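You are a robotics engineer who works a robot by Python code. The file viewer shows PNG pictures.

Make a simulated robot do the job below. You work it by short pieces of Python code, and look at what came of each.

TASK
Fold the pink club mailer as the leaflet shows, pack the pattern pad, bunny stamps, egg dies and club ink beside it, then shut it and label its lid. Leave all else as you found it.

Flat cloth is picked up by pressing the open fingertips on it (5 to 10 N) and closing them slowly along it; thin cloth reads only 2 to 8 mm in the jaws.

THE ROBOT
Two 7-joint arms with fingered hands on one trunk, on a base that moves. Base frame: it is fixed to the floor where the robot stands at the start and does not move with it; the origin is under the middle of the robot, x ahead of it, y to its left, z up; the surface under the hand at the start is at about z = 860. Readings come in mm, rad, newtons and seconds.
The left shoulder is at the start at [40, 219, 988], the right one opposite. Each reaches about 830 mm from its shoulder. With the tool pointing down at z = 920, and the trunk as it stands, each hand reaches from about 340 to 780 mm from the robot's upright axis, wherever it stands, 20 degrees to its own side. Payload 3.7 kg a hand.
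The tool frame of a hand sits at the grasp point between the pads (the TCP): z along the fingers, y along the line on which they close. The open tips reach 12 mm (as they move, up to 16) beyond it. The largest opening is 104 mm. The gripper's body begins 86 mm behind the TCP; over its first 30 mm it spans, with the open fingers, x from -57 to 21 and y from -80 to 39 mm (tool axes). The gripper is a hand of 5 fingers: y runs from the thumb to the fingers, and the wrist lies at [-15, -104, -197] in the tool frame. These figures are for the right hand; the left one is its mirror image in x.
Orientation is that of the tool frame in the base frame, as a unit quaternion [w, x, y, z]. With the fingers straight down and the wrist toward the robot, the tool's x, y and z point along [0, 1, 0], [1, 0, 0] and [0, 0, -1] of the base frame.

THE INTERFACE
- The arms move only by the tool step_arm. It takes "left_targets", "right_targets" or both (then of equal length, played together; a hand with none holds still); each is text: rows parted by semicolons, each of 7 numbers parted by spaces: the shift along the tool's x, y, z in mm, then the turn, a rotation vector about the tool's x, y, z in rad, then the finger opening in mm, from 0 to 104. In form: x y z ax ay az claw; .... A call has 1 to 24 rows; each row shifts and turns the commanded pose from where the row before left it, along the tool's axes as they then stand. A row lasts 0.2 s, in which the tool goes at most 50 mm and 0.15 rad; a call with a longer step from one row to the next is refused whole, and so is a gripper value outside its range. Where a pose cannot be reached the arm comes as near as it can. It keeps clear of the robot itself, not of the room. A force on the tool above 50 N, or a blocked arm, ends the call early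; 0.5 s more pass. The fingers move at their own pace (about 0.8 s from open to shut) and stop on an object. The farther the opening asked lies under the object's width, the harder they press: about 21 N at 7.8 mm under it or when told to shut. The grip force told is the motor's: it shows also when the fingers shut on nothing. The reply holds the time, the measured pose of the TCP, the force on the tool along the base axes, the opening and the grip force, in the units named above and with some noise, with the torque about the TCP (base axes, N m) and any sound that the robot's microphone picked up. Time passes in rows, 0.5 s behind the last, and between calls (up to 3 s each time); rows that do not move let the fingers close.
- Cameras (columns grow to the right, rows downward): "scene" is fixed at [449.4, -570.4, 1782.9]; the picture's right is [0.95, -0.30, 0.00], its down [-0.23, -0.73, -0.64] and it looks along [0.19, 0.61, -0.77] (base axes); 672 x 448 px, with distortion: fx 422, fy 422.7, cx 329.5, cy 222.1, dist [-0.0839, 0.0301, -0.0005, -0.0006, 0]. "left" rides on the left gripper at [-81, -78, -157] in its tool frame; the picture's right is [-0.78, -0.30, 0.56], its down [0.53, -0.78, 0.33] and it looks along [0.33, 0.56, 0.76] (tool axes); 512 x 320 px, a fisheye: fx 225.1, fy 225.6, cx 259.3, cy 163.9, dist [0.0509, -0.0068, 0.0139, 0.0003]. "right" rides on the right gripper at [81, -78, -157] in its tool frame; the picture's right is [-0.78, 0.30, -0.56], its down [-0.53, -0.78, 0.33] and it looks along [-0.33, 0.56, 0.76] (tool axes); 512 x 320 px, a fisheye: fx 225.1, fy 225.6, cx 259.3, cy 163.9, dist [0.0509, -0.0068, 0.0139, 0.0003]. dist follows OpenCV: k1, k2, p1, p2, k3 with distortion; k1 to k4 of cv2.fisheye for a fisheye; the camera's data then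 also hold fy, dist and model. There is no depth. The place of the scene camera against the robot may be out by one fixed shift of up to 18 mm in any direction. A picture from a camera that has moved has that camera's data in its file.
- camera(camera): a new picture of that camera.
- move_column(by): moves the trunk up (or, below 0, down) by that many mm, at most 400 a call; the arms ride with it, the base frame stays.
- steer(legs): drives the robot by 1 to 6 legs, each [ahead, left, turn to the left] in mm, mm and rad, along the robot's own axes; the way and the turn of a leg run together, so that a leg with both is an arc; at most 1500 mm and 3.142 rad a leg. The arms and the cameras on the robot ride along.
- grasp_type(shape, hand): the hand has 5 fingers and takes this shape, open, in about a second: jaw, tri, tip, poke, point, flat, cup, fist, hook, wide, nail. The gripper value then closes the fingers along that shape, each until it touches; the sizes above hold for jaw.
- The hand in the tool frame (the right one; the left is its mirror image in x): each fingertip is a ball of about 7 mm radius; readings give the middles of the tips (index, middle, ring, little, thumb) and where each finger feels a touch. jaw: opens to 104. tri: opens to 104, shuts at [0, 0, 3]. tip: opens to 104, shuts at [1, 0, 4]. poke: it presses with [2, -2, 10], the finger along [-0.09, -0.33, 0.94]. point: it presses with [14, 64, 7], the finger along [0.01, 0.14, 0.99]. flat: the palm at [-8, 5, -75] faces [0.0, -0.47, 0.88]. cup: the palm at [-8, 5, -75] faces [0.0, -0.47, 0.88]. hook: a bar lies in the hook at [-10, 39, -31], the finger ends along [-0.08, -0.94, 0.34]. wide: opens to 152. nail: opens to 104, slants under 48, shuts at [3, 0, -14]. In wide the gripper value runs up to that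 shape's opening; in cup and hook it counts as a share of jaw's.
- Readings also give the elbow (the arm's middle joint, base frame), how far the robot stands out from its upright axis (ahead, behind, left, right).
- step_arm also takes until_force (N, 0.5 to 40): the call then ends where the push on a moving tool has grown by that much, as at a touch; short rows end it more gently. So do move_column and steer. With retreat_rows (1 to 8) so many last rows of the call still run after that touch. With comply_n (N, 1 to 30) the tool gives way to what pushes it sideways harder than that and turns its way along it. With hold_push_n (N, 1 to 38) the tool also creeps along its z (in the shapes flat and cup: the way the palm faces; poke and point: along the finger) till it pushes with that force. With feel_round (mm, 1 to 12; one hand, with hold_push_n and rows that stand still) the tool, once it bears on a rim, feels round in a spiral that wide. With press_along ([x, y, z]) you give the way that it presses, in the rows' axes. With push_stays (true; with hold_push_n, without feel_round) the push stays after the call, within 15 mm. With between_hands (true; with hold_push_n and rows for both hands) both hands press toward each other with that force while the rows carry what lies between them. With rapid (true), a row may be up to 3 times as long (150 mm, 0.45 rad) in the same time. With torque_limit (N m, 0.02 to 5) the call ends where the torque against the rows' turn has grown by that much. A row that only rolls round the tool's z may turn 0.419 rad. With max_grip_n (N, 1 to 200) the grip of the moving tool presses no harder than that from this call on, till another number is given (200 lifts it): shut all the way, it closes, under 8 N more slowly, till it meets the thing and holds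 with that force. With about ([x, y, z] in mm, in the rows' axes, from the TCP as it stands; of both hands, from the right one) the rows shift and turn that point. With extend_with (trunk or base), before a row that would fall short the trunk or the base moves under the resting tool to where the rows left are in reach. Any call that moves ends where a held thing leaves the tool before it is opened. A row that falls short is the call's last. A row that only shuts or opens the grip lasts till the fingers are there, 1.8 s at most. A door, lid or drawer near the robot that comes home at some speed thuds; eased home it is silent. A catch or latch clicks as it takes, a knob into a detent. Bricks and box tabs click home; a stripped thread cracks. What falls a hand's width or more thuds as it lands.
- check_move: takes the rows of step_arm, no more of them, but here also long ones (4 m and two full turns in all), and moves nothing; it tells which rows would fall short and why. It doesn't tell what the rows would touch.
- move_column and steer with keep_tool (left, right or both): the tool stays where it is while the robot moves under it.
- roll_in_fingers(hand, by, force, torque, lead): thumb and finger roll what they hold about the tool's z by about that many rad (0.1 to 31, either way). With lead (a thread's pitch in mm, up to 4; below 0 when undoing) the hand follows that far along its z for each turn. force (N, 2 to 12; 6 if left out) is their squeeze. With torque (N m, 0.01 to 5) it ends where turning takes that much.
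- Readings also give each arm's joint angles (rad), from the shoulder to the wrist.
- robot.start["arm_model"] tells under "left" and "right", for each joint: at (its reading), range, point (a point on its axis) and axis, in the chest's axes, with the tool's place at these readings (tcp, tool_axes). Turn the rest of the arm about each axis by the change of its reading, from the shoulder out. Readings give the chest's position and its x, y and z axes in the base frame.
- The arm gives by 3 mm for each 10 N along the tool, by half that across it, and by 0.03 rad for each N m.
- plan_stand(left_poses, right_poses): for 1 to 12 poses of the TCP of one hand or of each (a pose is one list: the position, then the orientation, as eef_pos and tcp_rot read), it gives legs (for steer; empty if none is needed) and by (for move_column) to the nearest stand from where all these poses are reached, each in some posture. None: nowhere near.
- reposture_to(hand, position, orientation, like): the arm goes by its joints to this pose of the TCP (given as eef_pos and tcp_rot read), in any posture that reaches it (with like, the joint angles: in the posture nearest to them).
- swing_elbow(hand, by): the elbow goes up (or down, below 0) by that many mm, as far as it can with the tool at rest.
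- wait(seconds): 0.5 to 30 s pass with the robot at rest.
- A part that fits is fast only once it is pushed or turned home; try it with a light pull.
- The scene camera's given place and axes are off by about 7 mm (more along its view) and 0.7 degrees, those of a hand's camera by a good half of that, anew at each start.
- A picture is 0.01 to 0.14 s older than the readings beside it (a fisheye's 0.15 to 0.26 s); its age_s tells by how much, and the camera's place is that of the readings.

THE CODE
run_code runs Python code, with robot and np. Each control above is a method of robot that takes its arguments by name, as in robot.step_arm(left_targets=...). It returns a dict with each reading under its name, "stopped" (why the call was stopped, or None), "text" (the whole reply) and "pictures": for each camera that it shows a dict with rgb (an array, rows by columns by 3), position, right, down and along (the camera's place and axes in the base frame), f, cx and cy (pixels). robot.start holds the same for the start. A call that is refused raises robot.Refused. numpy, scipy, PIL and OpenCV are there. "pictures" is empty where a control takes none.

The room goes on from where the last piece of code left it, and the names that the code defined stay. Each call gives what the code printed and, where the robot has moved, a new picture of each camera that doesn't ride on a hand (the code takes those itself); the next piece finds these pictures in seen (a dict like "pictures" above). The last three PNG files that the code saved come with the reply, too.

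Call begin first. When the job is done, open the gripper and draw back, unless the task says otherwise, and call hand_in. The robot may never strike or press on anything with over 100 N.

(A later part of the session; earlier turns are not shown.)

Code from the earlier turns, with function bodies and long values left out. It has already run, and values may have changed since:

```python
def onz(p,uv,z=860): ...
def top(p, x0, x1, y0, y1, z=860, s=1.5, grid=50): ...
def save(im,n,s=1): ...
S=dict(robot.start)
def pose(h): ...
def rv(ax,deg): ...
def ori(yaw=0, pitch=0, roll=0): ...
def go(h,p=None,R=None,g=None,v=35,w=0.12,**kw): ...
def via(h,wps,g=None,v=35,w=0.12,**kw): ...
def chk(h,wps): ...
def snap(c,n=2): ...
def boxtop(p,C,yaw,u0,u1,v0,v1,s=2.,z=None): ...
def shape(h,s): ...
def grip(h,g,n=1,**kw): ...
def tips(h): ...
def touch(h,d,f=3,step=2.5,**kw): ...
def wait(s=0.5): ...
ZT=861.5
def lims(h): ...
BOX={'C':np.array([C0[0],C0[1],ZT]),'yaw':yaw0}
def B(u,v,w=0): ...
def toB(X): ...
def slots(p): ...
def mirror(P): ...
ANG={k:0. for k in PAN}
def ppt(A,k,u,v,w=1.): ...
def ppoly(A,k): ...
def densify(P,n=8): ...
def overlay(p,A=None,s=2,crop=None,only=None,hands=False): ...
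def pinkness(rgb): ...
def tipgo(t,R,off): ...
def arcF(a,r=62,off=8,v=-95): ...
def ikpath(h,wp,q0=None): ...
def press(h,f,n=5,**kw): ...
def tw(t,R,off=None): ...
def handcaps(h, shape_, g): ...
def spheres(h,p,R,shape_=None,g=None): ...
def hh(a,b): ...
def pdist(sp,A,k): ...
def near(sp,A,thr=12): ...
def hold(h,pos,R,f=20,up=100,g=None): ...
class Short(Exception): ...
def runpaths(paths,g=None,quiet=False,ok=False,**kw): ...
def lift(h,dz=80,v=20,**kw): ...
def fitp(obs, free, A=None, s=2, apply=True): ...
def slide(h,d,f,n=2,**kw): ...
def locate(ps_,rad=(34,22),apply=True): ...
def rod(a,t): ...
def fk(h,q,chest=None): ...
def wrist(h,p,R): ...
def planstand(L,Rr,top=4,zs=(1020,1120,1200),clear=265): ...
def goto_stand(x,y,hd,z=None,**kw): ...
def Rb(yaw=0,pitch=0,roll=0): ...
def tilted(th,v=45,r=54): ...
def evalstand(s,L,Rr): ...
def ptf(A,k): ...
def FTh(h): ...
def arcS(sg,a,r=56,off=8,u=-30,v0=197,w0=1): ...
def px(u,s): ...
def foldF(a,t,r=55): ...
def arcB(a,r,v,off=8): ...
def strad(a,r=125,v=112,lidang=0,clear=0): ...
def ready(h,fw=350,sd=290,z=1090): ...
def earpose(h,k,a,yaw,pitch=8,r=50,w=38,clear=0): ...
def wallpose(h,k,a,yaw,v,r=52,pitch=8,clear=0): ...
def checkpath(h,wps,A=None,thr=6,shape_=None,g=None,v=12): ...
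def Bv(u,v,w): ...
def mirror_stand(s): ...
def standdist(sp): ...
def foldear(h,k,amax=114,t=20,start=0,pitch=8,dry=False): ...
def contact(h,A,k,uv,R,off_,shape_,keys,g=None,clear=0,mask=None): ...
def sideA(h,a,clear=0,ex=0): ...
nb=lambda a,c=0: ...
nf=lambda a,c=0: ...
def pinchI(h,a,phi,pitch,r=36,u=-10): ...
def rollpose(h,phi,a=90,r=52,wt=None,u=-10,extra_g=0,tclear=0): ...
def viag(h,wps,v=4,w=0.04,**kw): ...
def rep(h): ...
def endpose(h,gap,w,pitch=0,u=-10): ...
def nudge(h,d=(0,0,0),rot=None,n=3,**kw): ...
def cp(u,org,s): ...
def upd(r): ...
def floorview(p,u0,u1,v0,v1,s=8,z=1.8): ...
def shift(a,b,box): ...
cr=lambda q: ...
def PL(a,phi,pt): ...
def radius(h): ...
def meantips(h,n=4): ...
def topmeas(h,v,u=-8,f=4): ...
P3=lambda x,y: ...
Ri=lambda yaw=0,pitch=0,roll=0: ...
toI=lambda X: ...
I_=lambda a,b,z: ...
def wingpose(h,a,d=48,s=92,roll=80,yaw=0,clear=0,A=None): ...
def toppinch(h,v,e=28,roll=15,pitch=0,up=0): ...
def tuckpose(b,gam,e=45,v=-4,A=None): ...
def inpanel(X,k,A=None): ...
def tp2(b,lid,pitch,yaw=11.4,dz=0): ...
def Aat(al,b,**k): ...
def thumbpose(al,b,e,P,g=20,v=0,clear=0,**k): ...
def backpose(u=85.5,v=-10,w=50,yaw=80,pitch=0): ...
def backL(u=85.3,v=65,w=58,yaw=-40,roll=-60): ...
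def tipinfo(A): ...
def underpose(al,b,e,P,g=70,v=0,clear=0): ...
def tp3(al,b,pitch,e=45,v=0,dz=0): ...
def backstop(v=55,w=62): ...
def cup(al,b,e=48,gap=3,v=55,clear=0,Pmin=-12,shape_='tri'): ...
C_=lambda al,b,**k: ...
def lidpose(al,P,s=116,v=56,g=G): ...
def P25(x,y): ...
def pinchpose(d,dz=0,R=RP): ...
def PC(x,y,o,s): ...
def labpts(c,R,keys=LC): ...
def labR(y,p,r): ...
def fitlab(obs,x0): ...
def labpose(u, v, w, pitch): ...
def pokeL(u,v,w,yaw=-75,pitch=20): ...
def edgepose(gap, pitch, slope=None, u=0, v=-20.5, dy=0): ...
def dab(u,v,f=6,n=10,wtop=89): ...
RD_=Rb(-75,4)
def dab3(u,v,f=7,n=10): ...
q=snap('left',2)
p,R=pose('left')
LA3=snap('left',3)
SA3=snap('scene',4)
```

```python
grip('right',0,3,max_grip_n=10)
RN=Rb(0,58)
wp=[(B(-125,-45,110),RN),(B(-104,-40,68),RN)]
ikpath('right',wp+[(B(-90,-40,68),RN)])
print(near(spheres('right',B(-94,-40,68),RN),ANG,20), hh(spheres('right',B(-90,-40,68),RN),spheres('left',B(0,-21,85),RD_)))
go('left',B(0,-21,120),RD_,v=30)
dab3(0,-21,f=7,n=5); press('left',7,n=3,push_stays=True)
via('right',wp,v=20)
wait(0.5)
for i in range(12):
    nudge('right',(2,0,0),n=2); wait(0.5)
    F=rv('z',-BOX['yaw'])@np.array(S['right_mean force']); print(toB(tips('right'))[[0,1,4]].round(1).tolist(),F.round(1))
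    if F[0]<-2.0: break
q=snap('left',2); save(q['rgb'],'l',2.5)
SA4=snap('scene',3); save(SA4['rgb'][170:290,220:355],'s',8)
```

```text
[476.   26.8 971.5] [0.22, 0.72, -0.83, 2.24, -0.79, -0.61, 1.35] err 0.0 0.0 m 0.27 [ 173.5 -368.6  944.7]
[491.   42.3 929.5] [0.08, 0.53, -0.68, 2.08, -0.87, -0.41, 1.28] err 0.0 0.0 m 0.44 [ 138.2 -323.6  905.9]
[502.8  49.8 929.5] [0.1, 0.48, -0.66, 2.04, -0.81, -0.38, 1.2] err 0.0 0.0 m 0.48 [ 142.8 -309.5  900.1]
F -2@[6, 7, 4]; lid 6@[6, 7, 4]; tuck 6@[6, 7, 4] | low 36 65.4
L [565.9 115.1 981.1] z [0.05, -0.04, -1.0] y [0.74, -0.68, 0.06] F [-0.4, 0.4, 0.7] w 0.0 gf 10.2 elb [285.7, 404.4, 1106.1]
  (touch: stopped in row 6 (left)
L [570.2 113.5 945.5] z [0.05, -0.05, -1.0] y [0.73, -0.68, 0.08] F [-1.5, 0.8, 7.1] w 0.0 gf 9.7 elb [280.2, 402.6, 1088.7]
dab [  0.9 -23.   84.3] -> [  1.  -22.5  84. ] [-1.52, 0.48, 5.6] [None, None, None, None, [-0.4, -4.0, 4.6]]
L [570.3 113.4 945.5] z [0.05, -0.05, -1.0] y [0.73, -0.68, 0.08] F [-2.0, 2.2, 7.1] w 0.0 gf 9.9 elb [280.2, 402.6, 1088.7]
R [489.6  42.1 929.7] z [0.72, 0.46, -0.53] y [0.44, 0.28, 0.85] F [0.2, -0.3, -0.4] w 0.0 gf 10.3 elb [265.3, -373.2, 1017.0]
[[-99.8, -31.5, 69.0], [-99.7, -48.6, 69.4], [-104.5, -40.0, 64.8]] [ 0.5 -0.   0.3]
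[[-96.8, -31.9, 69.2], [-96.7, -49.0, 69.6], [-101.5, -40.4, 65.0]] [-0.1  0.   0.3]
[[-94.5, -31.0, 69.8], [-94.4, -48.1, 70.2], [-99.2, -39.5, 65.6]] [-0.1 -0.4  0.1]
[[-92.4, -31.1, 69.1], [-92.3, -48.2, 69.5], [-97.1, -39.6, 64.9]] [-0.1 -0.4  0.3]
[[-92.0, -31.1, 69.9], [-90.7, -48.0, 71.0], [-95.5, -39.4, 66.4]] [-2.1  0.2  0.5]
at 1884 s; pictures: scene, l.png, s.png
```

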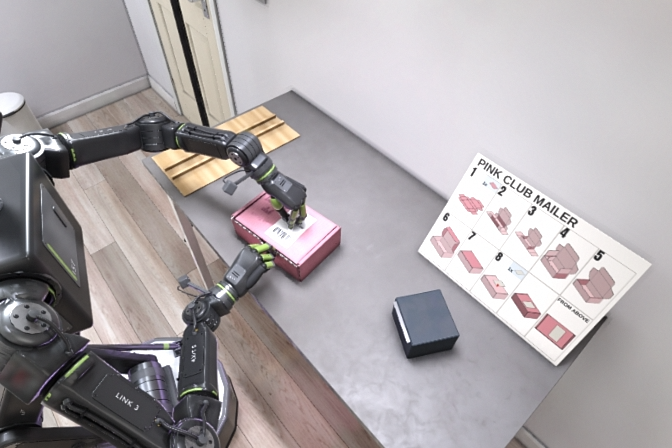

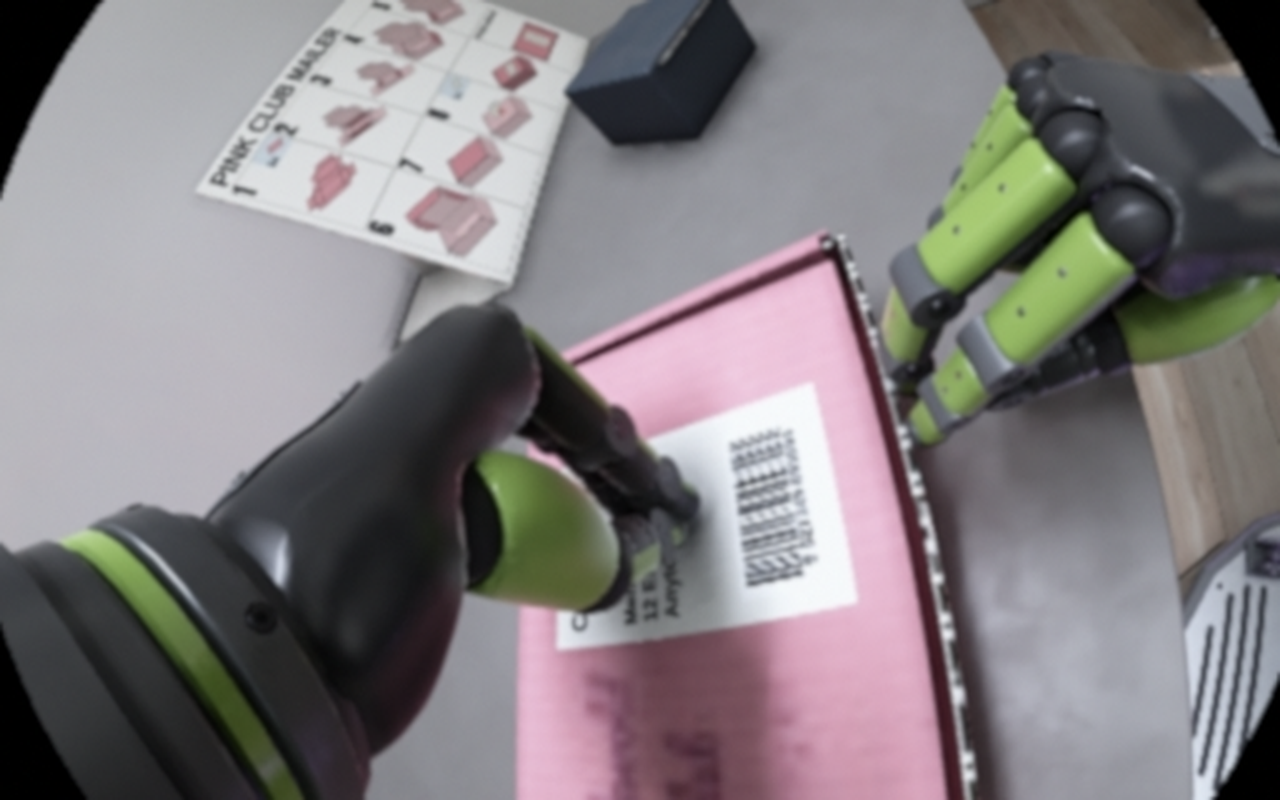

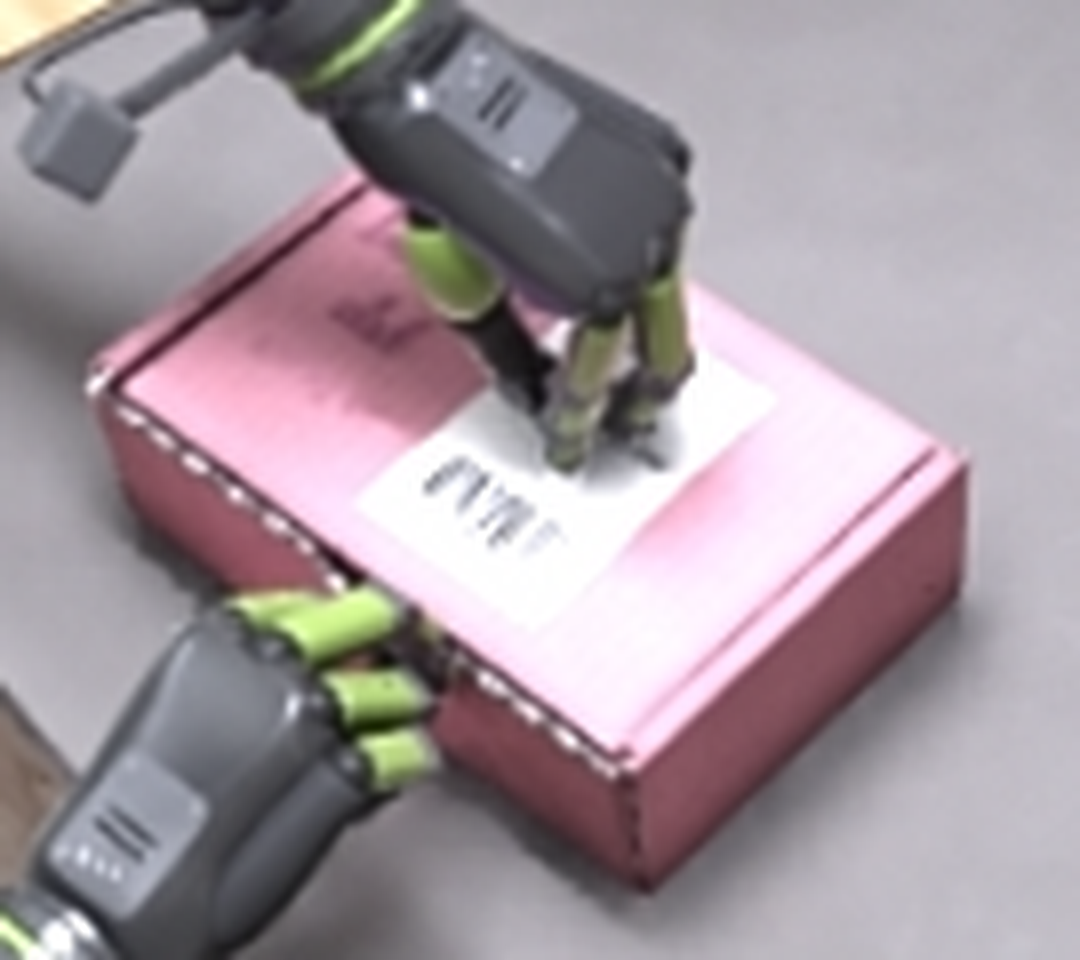

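```python
for i in range(4):
    nudge('right',(1.5,0,0),n=2); wait(0.5)
    F=rv('z',-BOX['yaw'])@np.array(S['right_mean force']); print(toB(tips('right'))[[0,1,4]].round(1).tolist(),F.round(1),(rv('z',-BOX['yaw'])@np.array(S['left_mean force'])).round(1))
    if F[0]<-4.0: break
q1=snap('left',3)
nudge('right',(-14,0,0),n=4); wait(1)
q2=snap('left',3)
a=[boxtop(x,BOX['C'],BOX['yaw'],-100,-50,-130,60,s=6,z=ZT+74) for x in (q,q1,q2)]
save(np.vstack(a),'t',1)
```

```text
[[-92.6, -29.4, 68.7], [-91.3, -46.3, 69.8], [-96.1, -37.7, 65.2]] [-3.  0. -0.] [-0.   1.4  6.4]
[[-88.3, -31.7, 69.7], [-87.0, -48.6, 70.8], [-91.8, -40.0, 66.2]] [-2.5  0.7  0.1] [-0.1  1.   6.4]
[[-88.7, -31.0, 69.0], [-87.4, -47.9, 70.1], [-92.2, -39.3, 65.5]] [-3.1  0.6  1.7] [0.1 0.8 6.2]
[[-88.4, -32.6, 69.0], [-87.1, -49.5, 70.1], [-91.9, -41.0, 65.5]] [-2.8  0.6  1. ] [0.3 0.7 6.5]
at 1892 s; pictures: scene, t.png
```

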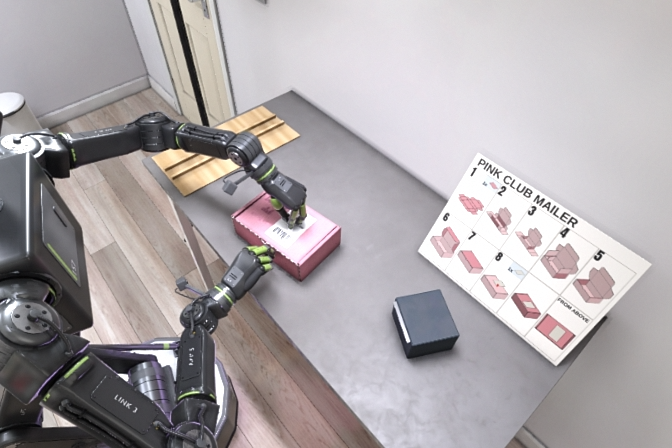

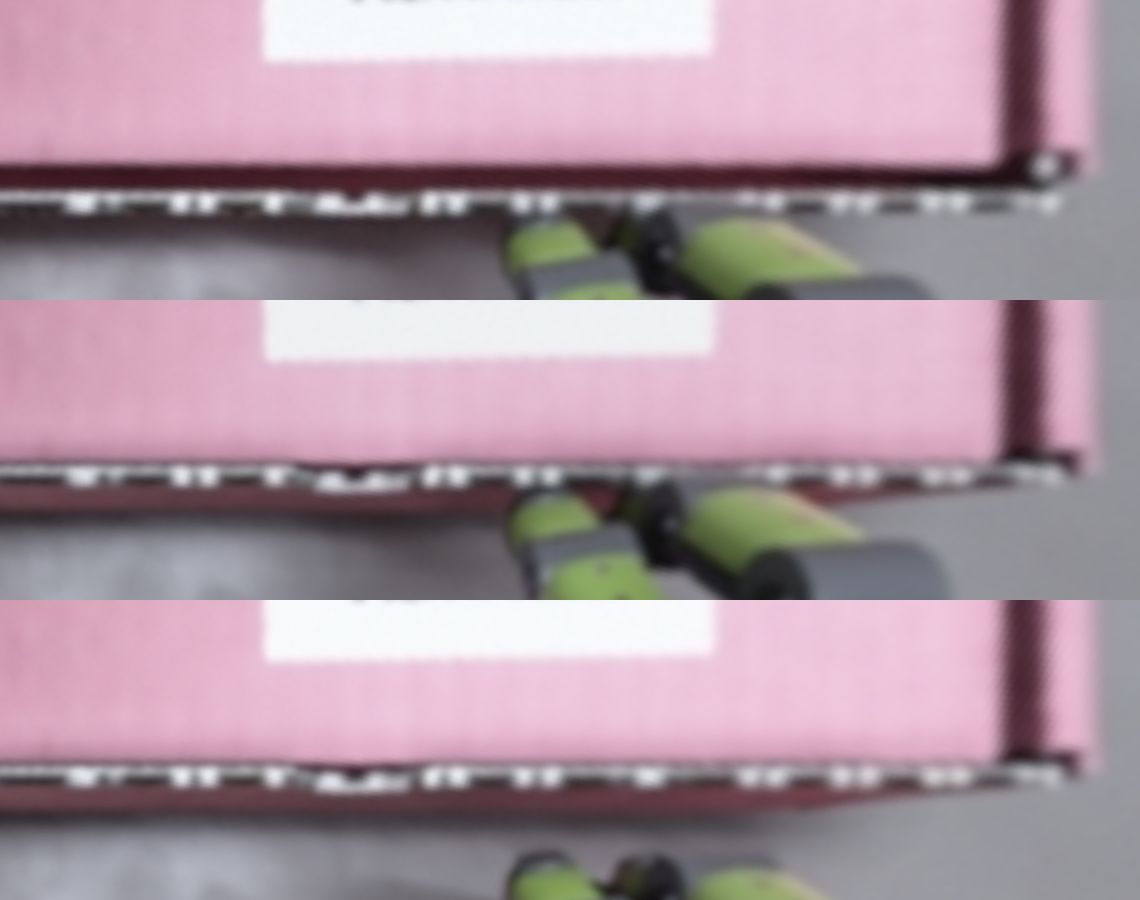

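```python
p,R=pose('right'); via('right',[(p+Bv(-25,0,10),R),(p+Bv(-45,-60,90),R)],v=25)
p,R=pose('left'); go('left',p+[0,0,16],R,v=6,quiet=True,ok='lift')
go('left',B(-10,90,200),Rb(-75,20),v=30)
shape('left','jaw'); shape('right','jaw')
grip('left',104,1,max_grip_n=200); grip('right',104,1,max_grip_n=200)
wait(10)
LA5=snap('left',3); save(LA5['rgb'],'l',2.5)
RA5=snap('right',3); save(RA5['rgb'],'r',2.5)
SA5=snap('scene',4); save(SA5['rgb'][170:290,220:355],'s',8)
```

```text
R [ 486.7  -31.8 1018.8] z [0.71, 0.46, -0.53] y [0.45, 0.28, 0.85] F [0.0, -1.3, 0.3] w 0.0 gf 10.3 elb [229.4, -444.3, 1090.9]
L [ 500.7  200.8 1059.9] z [0.25, -0.24, -0.94] y [0.69, -0.63, 0.35] F [0.8, -0.4, -0.5] w 0.0 gf 10.0 elb [186.6, 512.1, 1104.0]
at 1911 s; pictures: scene, l.png, r.png, s.png
```

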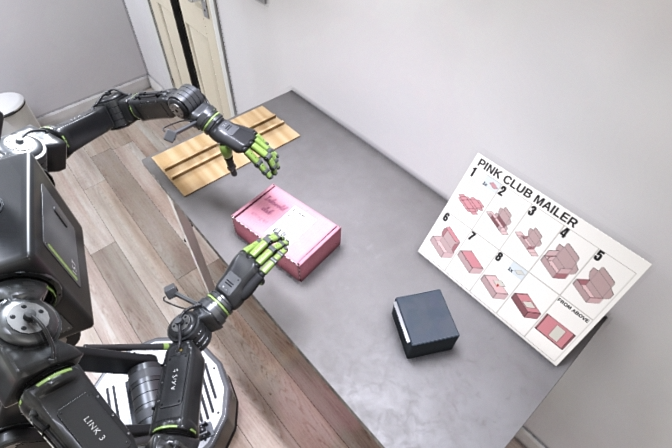

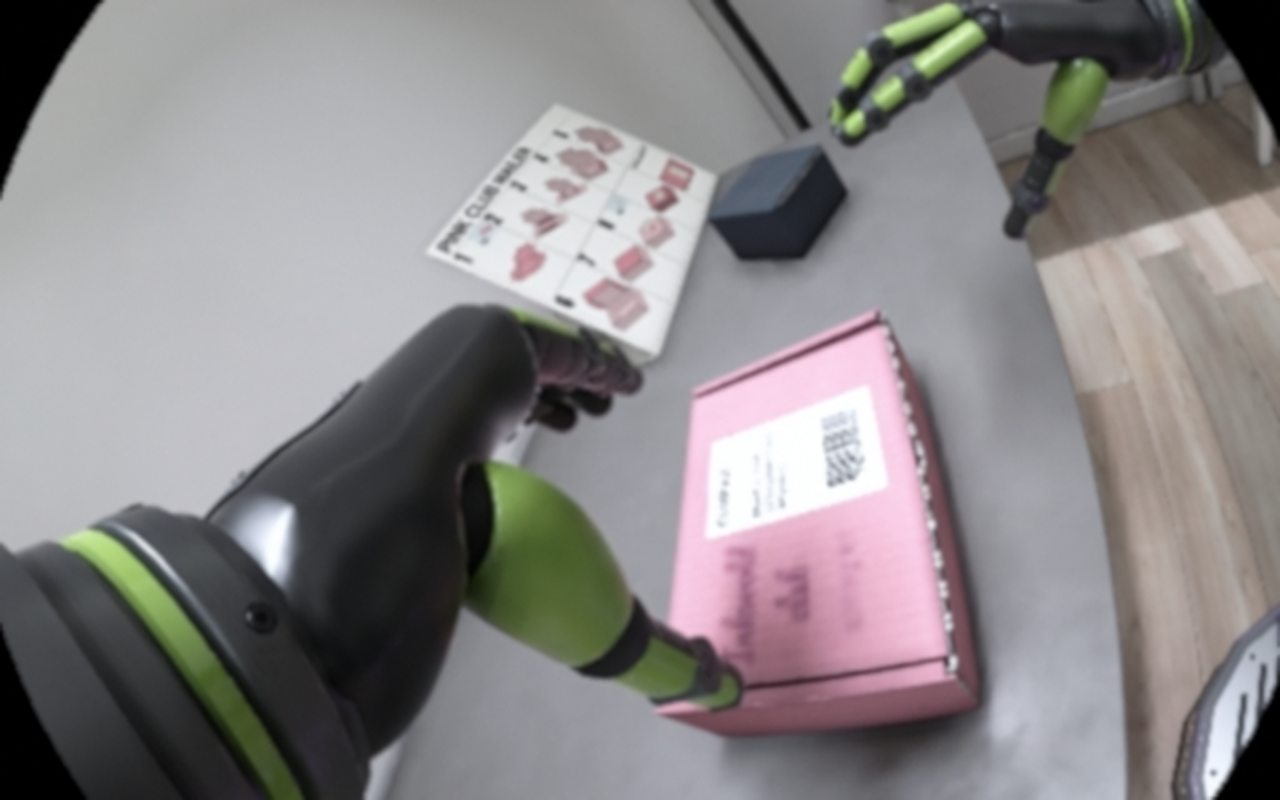

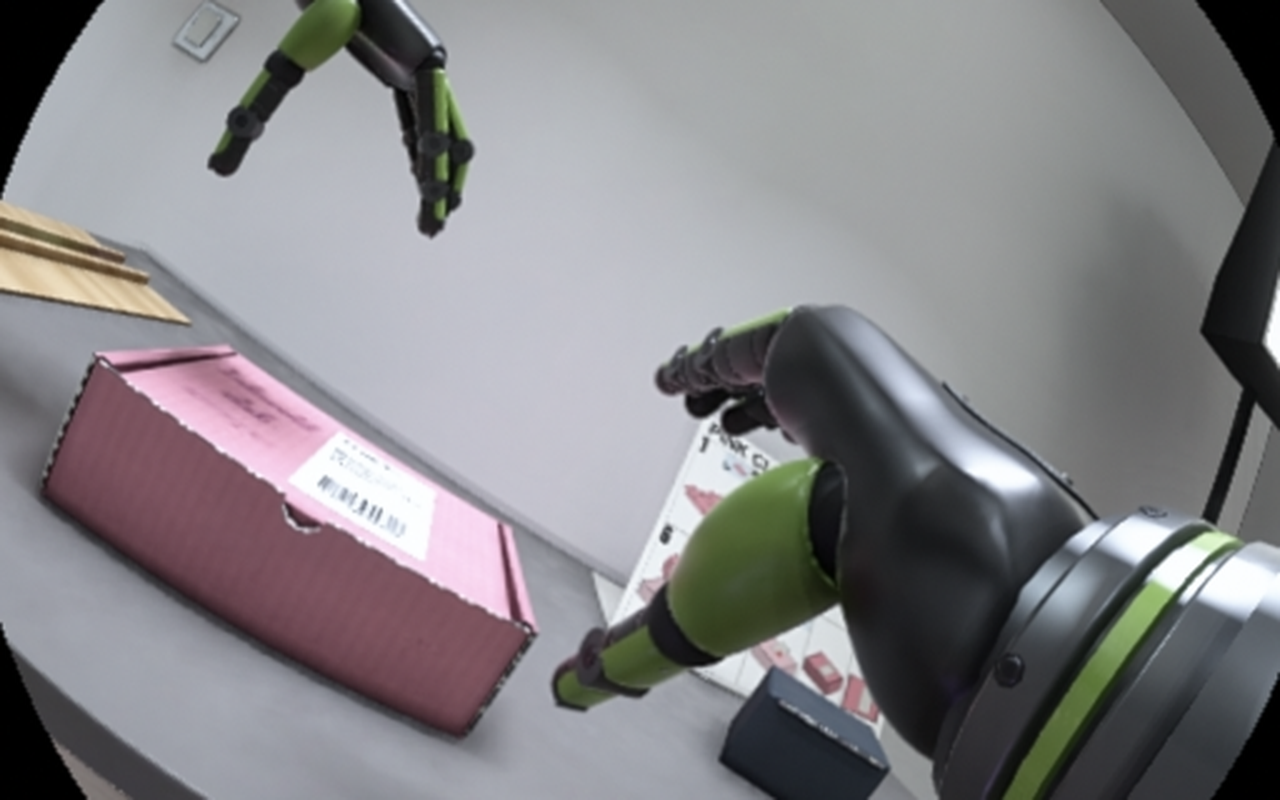

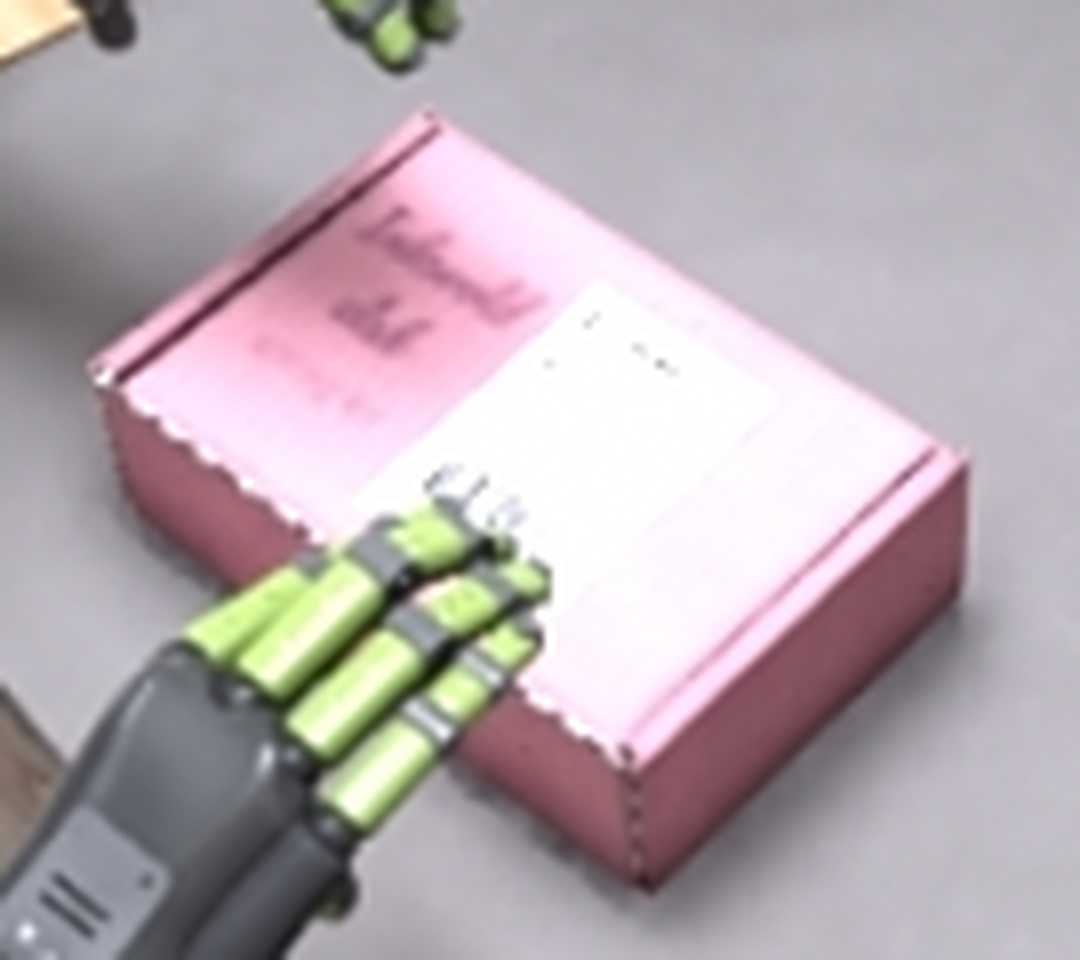

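```python
p,R=pose('right'); go('right',p+[-20,-170,70],ori(15,30),v=40)
p,R=pose('left'); go('left',p+[-90,150,40],ori(-20,15),v=40)
goto_stand(-90,20,8)
wait(5)
SF=snap('scene',4)
s0=robot.start['pictures']['scene']['rgb']
save(np.vstack([s0,SF['rgb']]).astype(np.uint8),'cmp',1.8)
rep('left');rep('right')
```

```text
>> right hand out of reach, approached as far as the arm can: row 3 (row 3: joint 4 at its end (1 is at the shoulder); short by 38.0 mm and 0.122 rad)
L [ 501.3  199.9 1060.6] z [0.25, -0.23, -0.94] y [0.69, -0.63, 0.34] F [-0.2, -0.2, -0.6] w 95.8 gf 0.1 elb [188.7, 513.0, 1105.2]
R [ 481.1  -98.8 1044.2] z [0.65, 0.33, -0.68] y [0.62, 0.28, 0.73] F [0.1, -0.2, 0.0] w 101.8 gf 0.0 elb [186.3, -474.8, 1147.7]
Traceback (most recent call last):
  File "code230", line 1, in <module>
    p,R=pose('right'); go('right',p+[-20,-170,70],ori(15,30),v=40)
                       ~~^^^^^^^^^^^^^^^^^^^^^^^^^^^^^^^^^^^^^^^^^
  File "code3", line 64, in go
    return runpaths({h:mkpath(h,[(p,R)],v,w)},None if g is None else {h:g},**kw)
  File "code27", line 13, in runpaths
    if 'out of reach' in r['text'] and not ok: st(); raise Short('fell short')
                                                     ^^^^^^^^^^^^^^^^^^^^^^^^^
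Short: fell short
at 1914 s; pictures: scene
```

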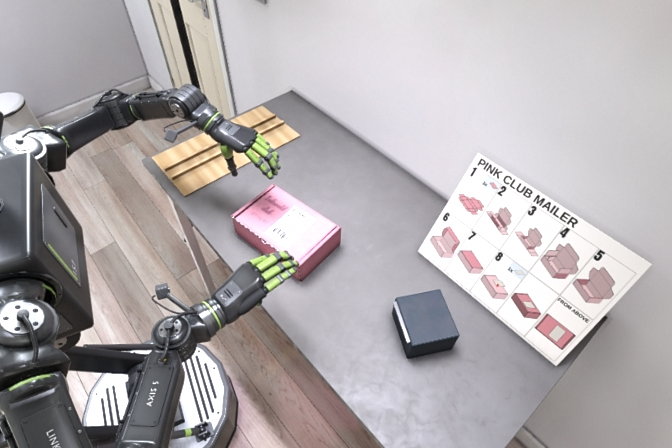

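```python
p,R=pose('left'); go('left',p+[-30,120,30],R,v=40)
goto_stand(-110,20,8)
wait(5)
SF=snap('scene',4)
s0=robot.start['pictures']['scene']['rgb']
save(np.vstack([s0,SF['rgb']]).astype(np.uint8),'cmp',1.8)
save(SF['rgb'][170:290,220:355],'s',8)
rep('left');rep('right')
```

```text
L [ 469.6  321.3 1089.2] z [0.25, -0.24, -0.94] y [0.69, -0.63, 0.35] F [-0.9, 0.6, 0.4] w 95.8 gf 0.1 elb [104.4, 555.3, 1132.3]
stand [-105.0, 20.0, 0.135] [-103.1, 19.7, 1183.0]
L [ 357.6  308.3 1088.8] z [0.25, -0.23, -0.94] y [0.69, -0.63, 0.35] F [0.5, -0.2, -1.4] w 95.8 gf 0.0 elb [-7.0, 540.7, 1129.9]
[[-63.8, 200.1, 244.3], [-48.9, 203.5, 243.6], [-33.4, 209.2, 248.3], [-88.1, 308.7, 205.8]] None
R [ 367.6 -113.4 1045.2] z [0.65, 0.32, -0.68] y [0.62, 0.28, 0.73] F [0.4, -0.4, -0.6] w 101.8 gf 0.1 elb [69.1, -489.8, 1146.8]
[[-250.0, -104.7, 224.6], [-250.0, -122.8, 223.8], [-254.2, -138.7, 225.8], [-330.5, -99.8, 139.4]] None
at 1924 s; pictures: scene, cmp.png, s.png
```

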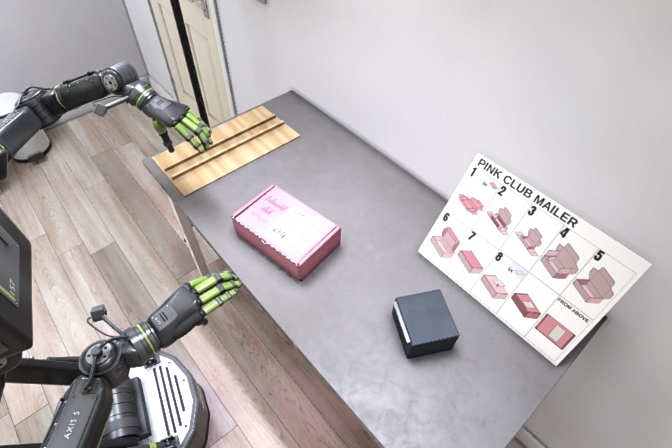

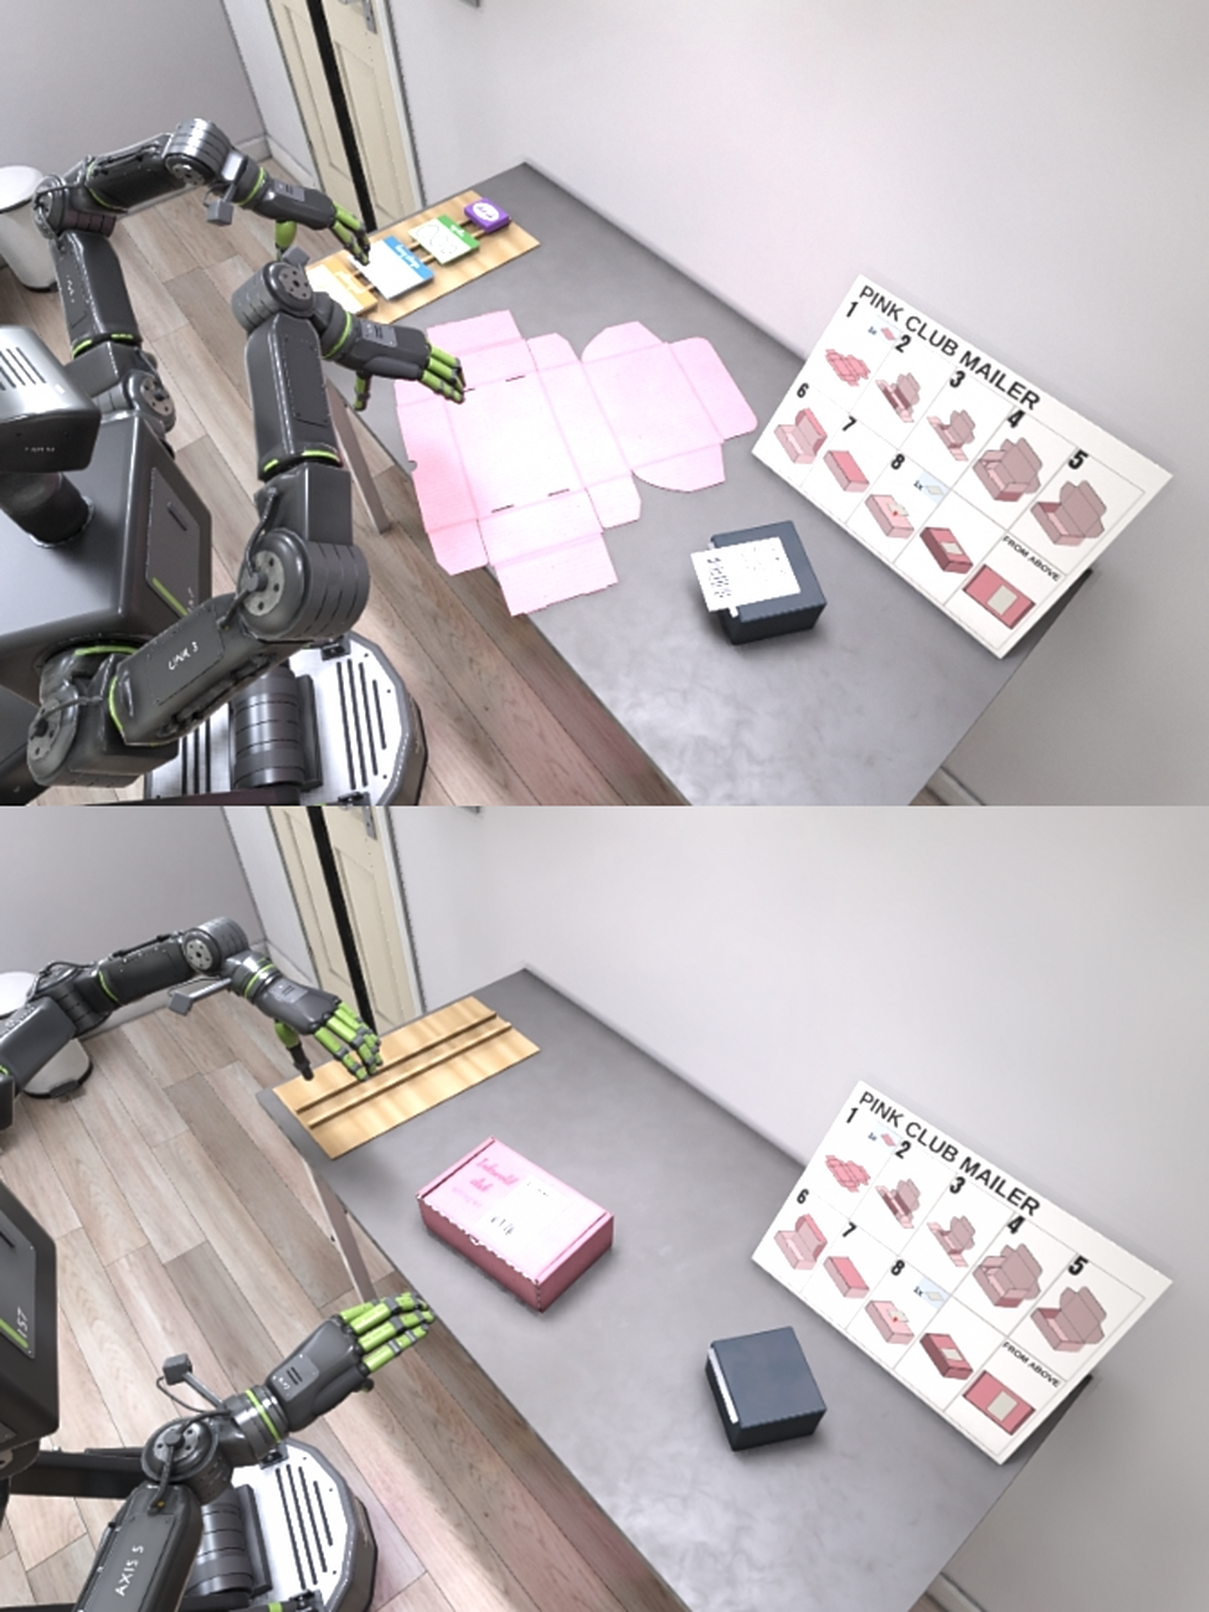

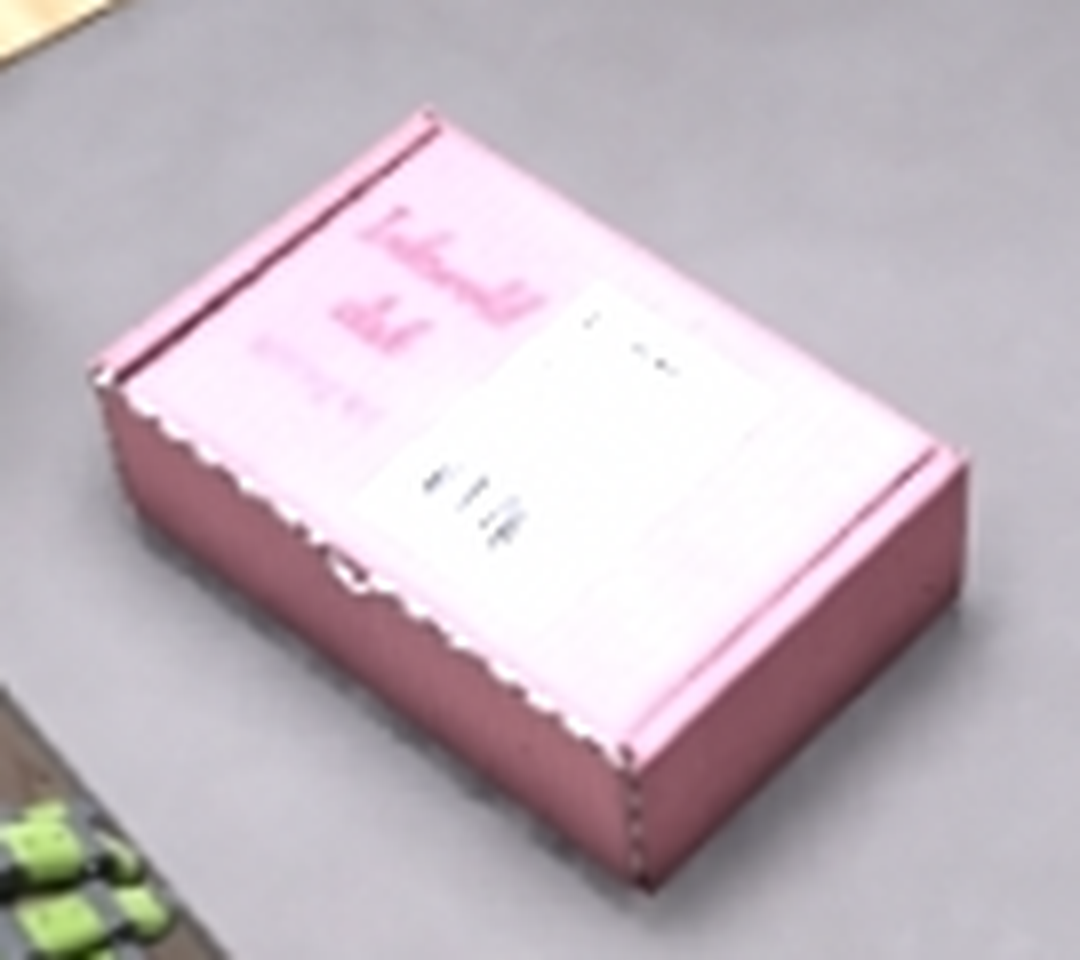

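```python
P0=dict(SF); P0['rgb']=s0
im=top(P0,250,950,-250,450,z=ZT+2,s=1.5)
im=np.array(im)
save(im,'t',1)
def P18(x,y): return ((x+0.5)/1.8-0.5,(y+0.5)/1.8-0.5)
sl=np.array([onz(P0,P18(*a),ZT+2)[0] for a in [(515,379),(502,509),(558,493)]]); print(sl)
d=sl[2]-sl[1]; print('yaw from slots',np.degrees(np.arctan2(d[1],d[0]))); d2=sl[0]-sl[2]; print(np.degrees(np.arctan2(d2[1],d2[0]))-90,'centre',(sl[0]+sl[1])/2,BOX)
```

```text
[[578.4 230.4 863.5]
 [503.7   0.7 863.5]
 [585.4   3.2 863.5]]
yaw from slots 1.7294991527233146
1.7613849015464922 centre [541.  115.5 863.5] {'C': array([557.2, 131.9, 861.5]), 'yaw': 32.5}
at 1924 s; pictures: t.png
```

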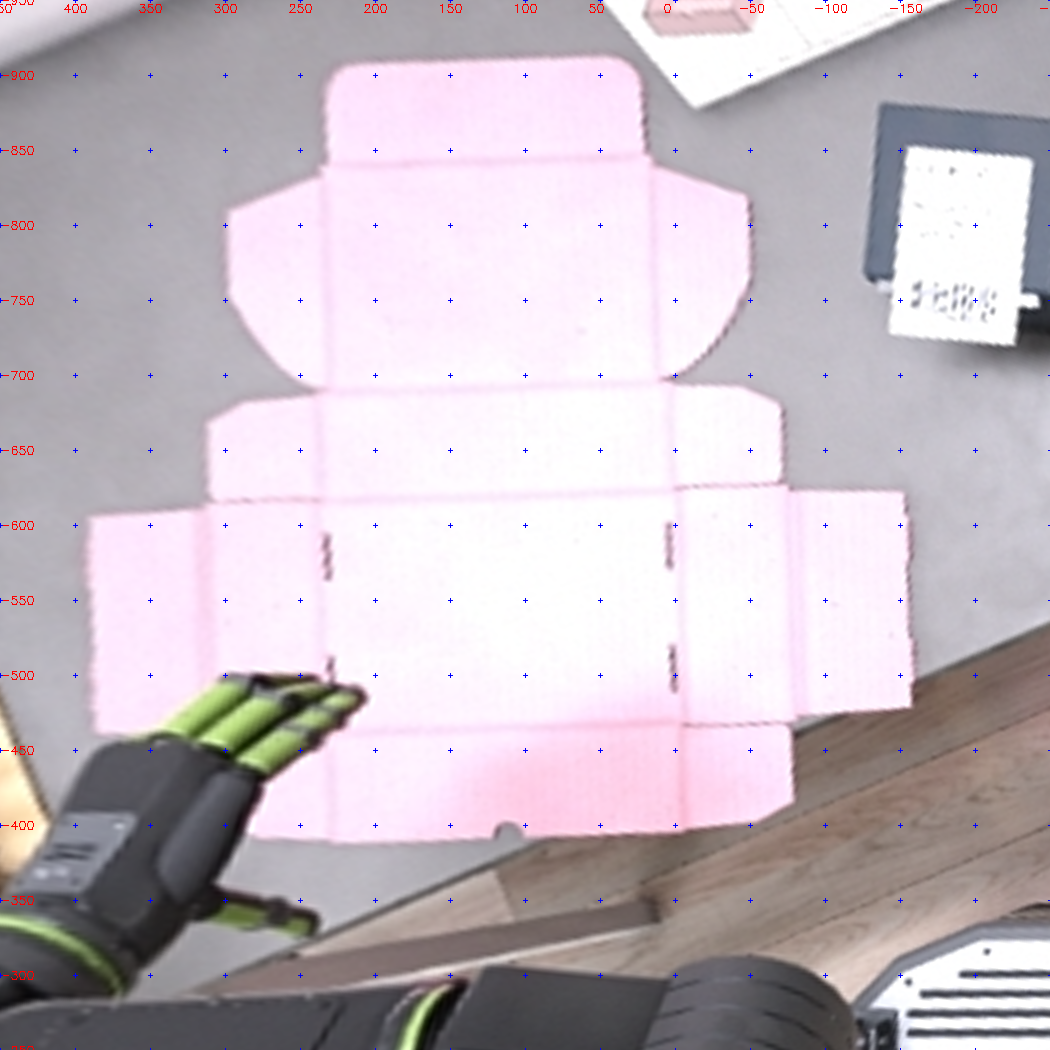

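```python
shape('right','poke'); print(S['right_fingertips'])
PKR=np.array(S['right_fingertips'][0])
RK=ori(35,22)
def pk(p): return (np.array(p)-RK@PKR,RK)
p,R=pose('right'); go('right',p+[70,0,20],R,v=35)
goto_stand(30,40,10)
wp=[pk(B(40,-130,170)),pk(B(100,-100,130)),pk(B(100,-100,64))]
ikpath('right',wp+[pk(B(88,-100,64)+[-36,-42,0])])
r=chk('right',wp)
if 'every row is in reach' in r['text']:
    via('right',wp[:2],v=35,w=0.12)
    go('right',*wp[2],v=10,until_force=3)
    wait(0.5); print(toB(tips('right')).round(1),S['right_mean force'])
    q=snap('scene',2); save(q['rgb'][160:300,220:380],'s',7)
```

```text
[[2.0, 6.5, 5.3], [-8.8, -2.7, -42.1], [-24.7, -7.3, -48.7], [-38.5, -9.1, -56.2], [10.8, 1.2, -39.3]]
R [ 435.4 -112.6 1066.5] z [0.65, 0.33, -0.68] y [0.62, 0.28, 0.73] F [0.3, -0.3, 0.0] w 0.0 gf 0.2 elb [105.1, -478.6, 1140.8]
stand [31.8, 37.7, 0.172] [32.4, 39.1, 1183.2]
[ 655.4   37.5 1034. ] [1.24, 0.71, -1.12, 1.73, 0.81, -0.93, 0.62] err 0.0 0.0 m 0.78 [ 380.9 -319.1 1107.6]
[689.9  95.1 994. ] [1.17, 0.48, -1.09, 1.48, 0.69, -0.88, 0.55] err 0.0 0.0 m 0.88 [ 397.9 -253.  1076.8]
[689.9  95.1 928. ] [1.02, 0.44, -1.05, 1.42, 0.58, -0.78, 0.53] err 0.0 0.0 m 0.85 [ 381.5 -246.5 1036.6]
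[643.8  46.6 928. ] [0.89, 0.62, -0.97, 1.71, 0.55, -0.85, 0.57] err 0.0 0.0 m 0.81 [ 350.3 -303.2 1022.5]
every row is in reach
right fingertips at the last pose, as now bent (base frame): [[689.0, 99.0, 926.0], [677.0, 76.0, 971.0], [682.0, 59.0, 977.0], [686.0, 48.0, 983.0], [671.0, 90.0, 966.0]]
R [690.8  96.6 993.5] z [0.31, 0.21, -0.93] y [0.76, 0.53, 0.37] F [1.0, 0.3, 0.7] w 0.0 gf 0.0 elb [407.7, -267.6, 1153.1]
R [688.1  95.7 929.1] z [0.31, 0.21, -0.93] y [0.76, 0.53, 0.38] F [-0.2, -0.4, 0.2] w 0.0 gf 0.1 elb [402.8, -267.0, 1118.6]
[[  90.8  -98.3   66.3]
 [  69.  -110.5  110.5]
 [  64.5 -126.9  116.8]
 [  60.7 -139.8  123.5]
 [  71.1  -95.4  104.3]] [0.18, -0.2, -0.34]
at 1937 s; pictures: scene, s.png
```

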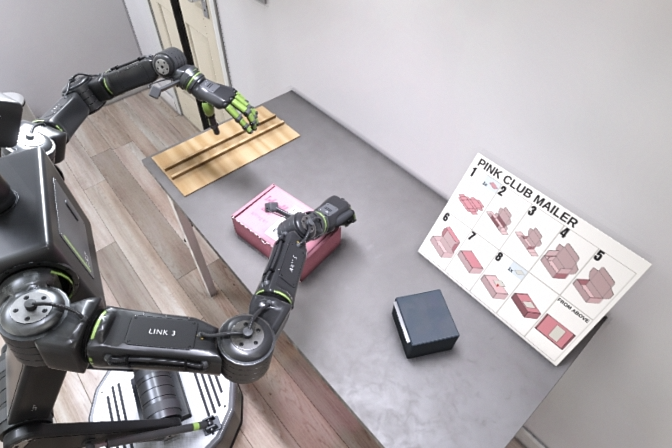

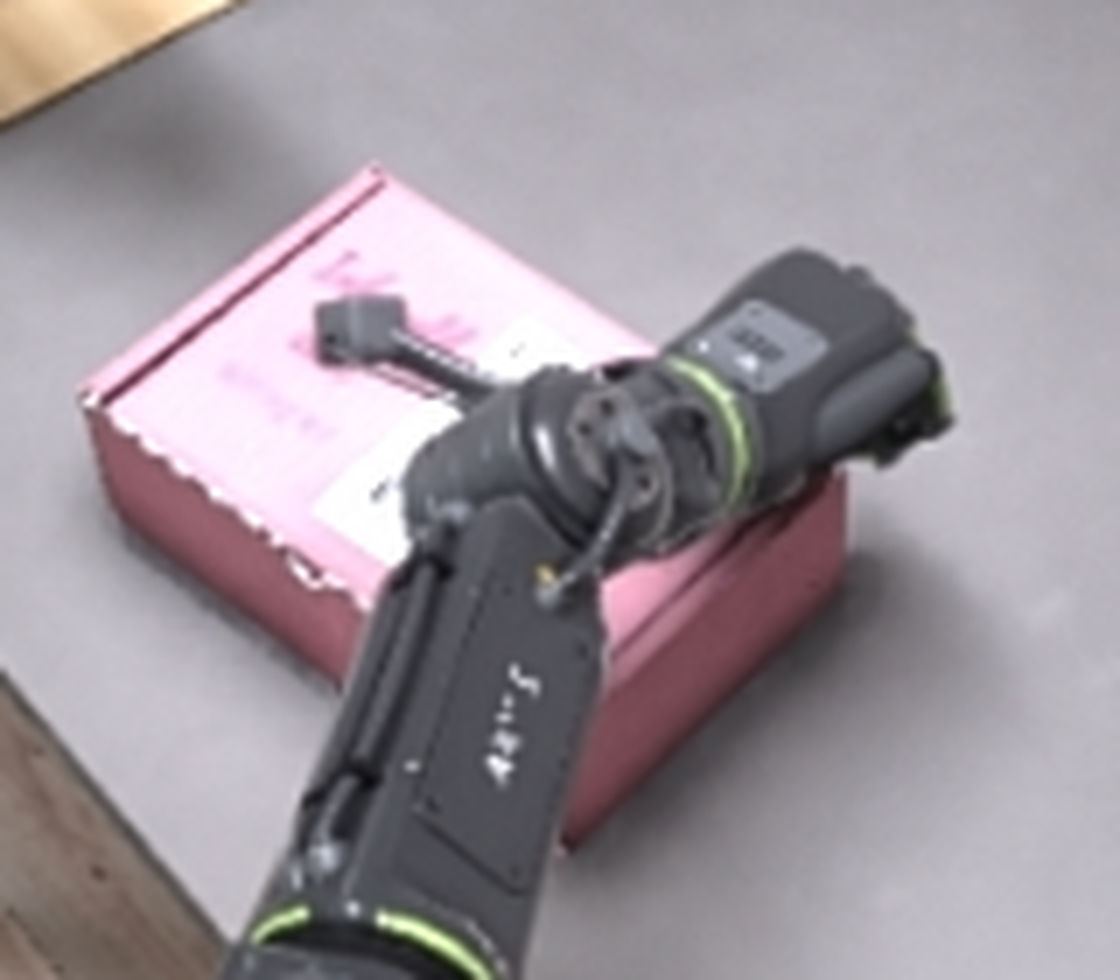

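```python
p,R=pose('right')
go('right',p+[0,0,-7],R,v=5,until_force=3,quiet=True)
p,R=pose('right')
via('right',[(p+Bv(-5,0,0),R),(p+Bv(-5,0,0)+[-33,-39,0],R)],v=4,until_force=4)
print(toB(tips('right'))[0],S['right_contact_force'])
p,R=pose('right')
via('right',[(p+[12,4,4],R),(p+[16,0,70],R),(p+[-30,-190,130],ori(15,30))],v=22,w=0.1)
SF=snap('scene',4); save(SF['rgb'][160:300,210:370],'s',7)
save(top(SF,400,700,-50,300,z=ZT+75,s=3),'t',1)
```

```text
(touch: stopped in row 2 (righ)
R [650.8  52.2 927.3] z [0.31, 0.22, -0.93] y [0.76, 0.53, 0.38] F [-0.3, 0.0, -0.6] w 0.0 gf 0.1 elb [382.2, -316.8, 1110.4]
[  36.2 -114.8   62.1] [-0.3, 0.0, -0.6]
R [ 622. -138. 1056.] z [0.48, 0.13, -0.87] y [0.84, 0.22, 0.5] F [-0.5, -0.2, -0.1] w 0.0 gf 0.0 elb [275.1, -439.5, 1166.7]
at 1949 s; pictures: scene, s.png, t.png
```

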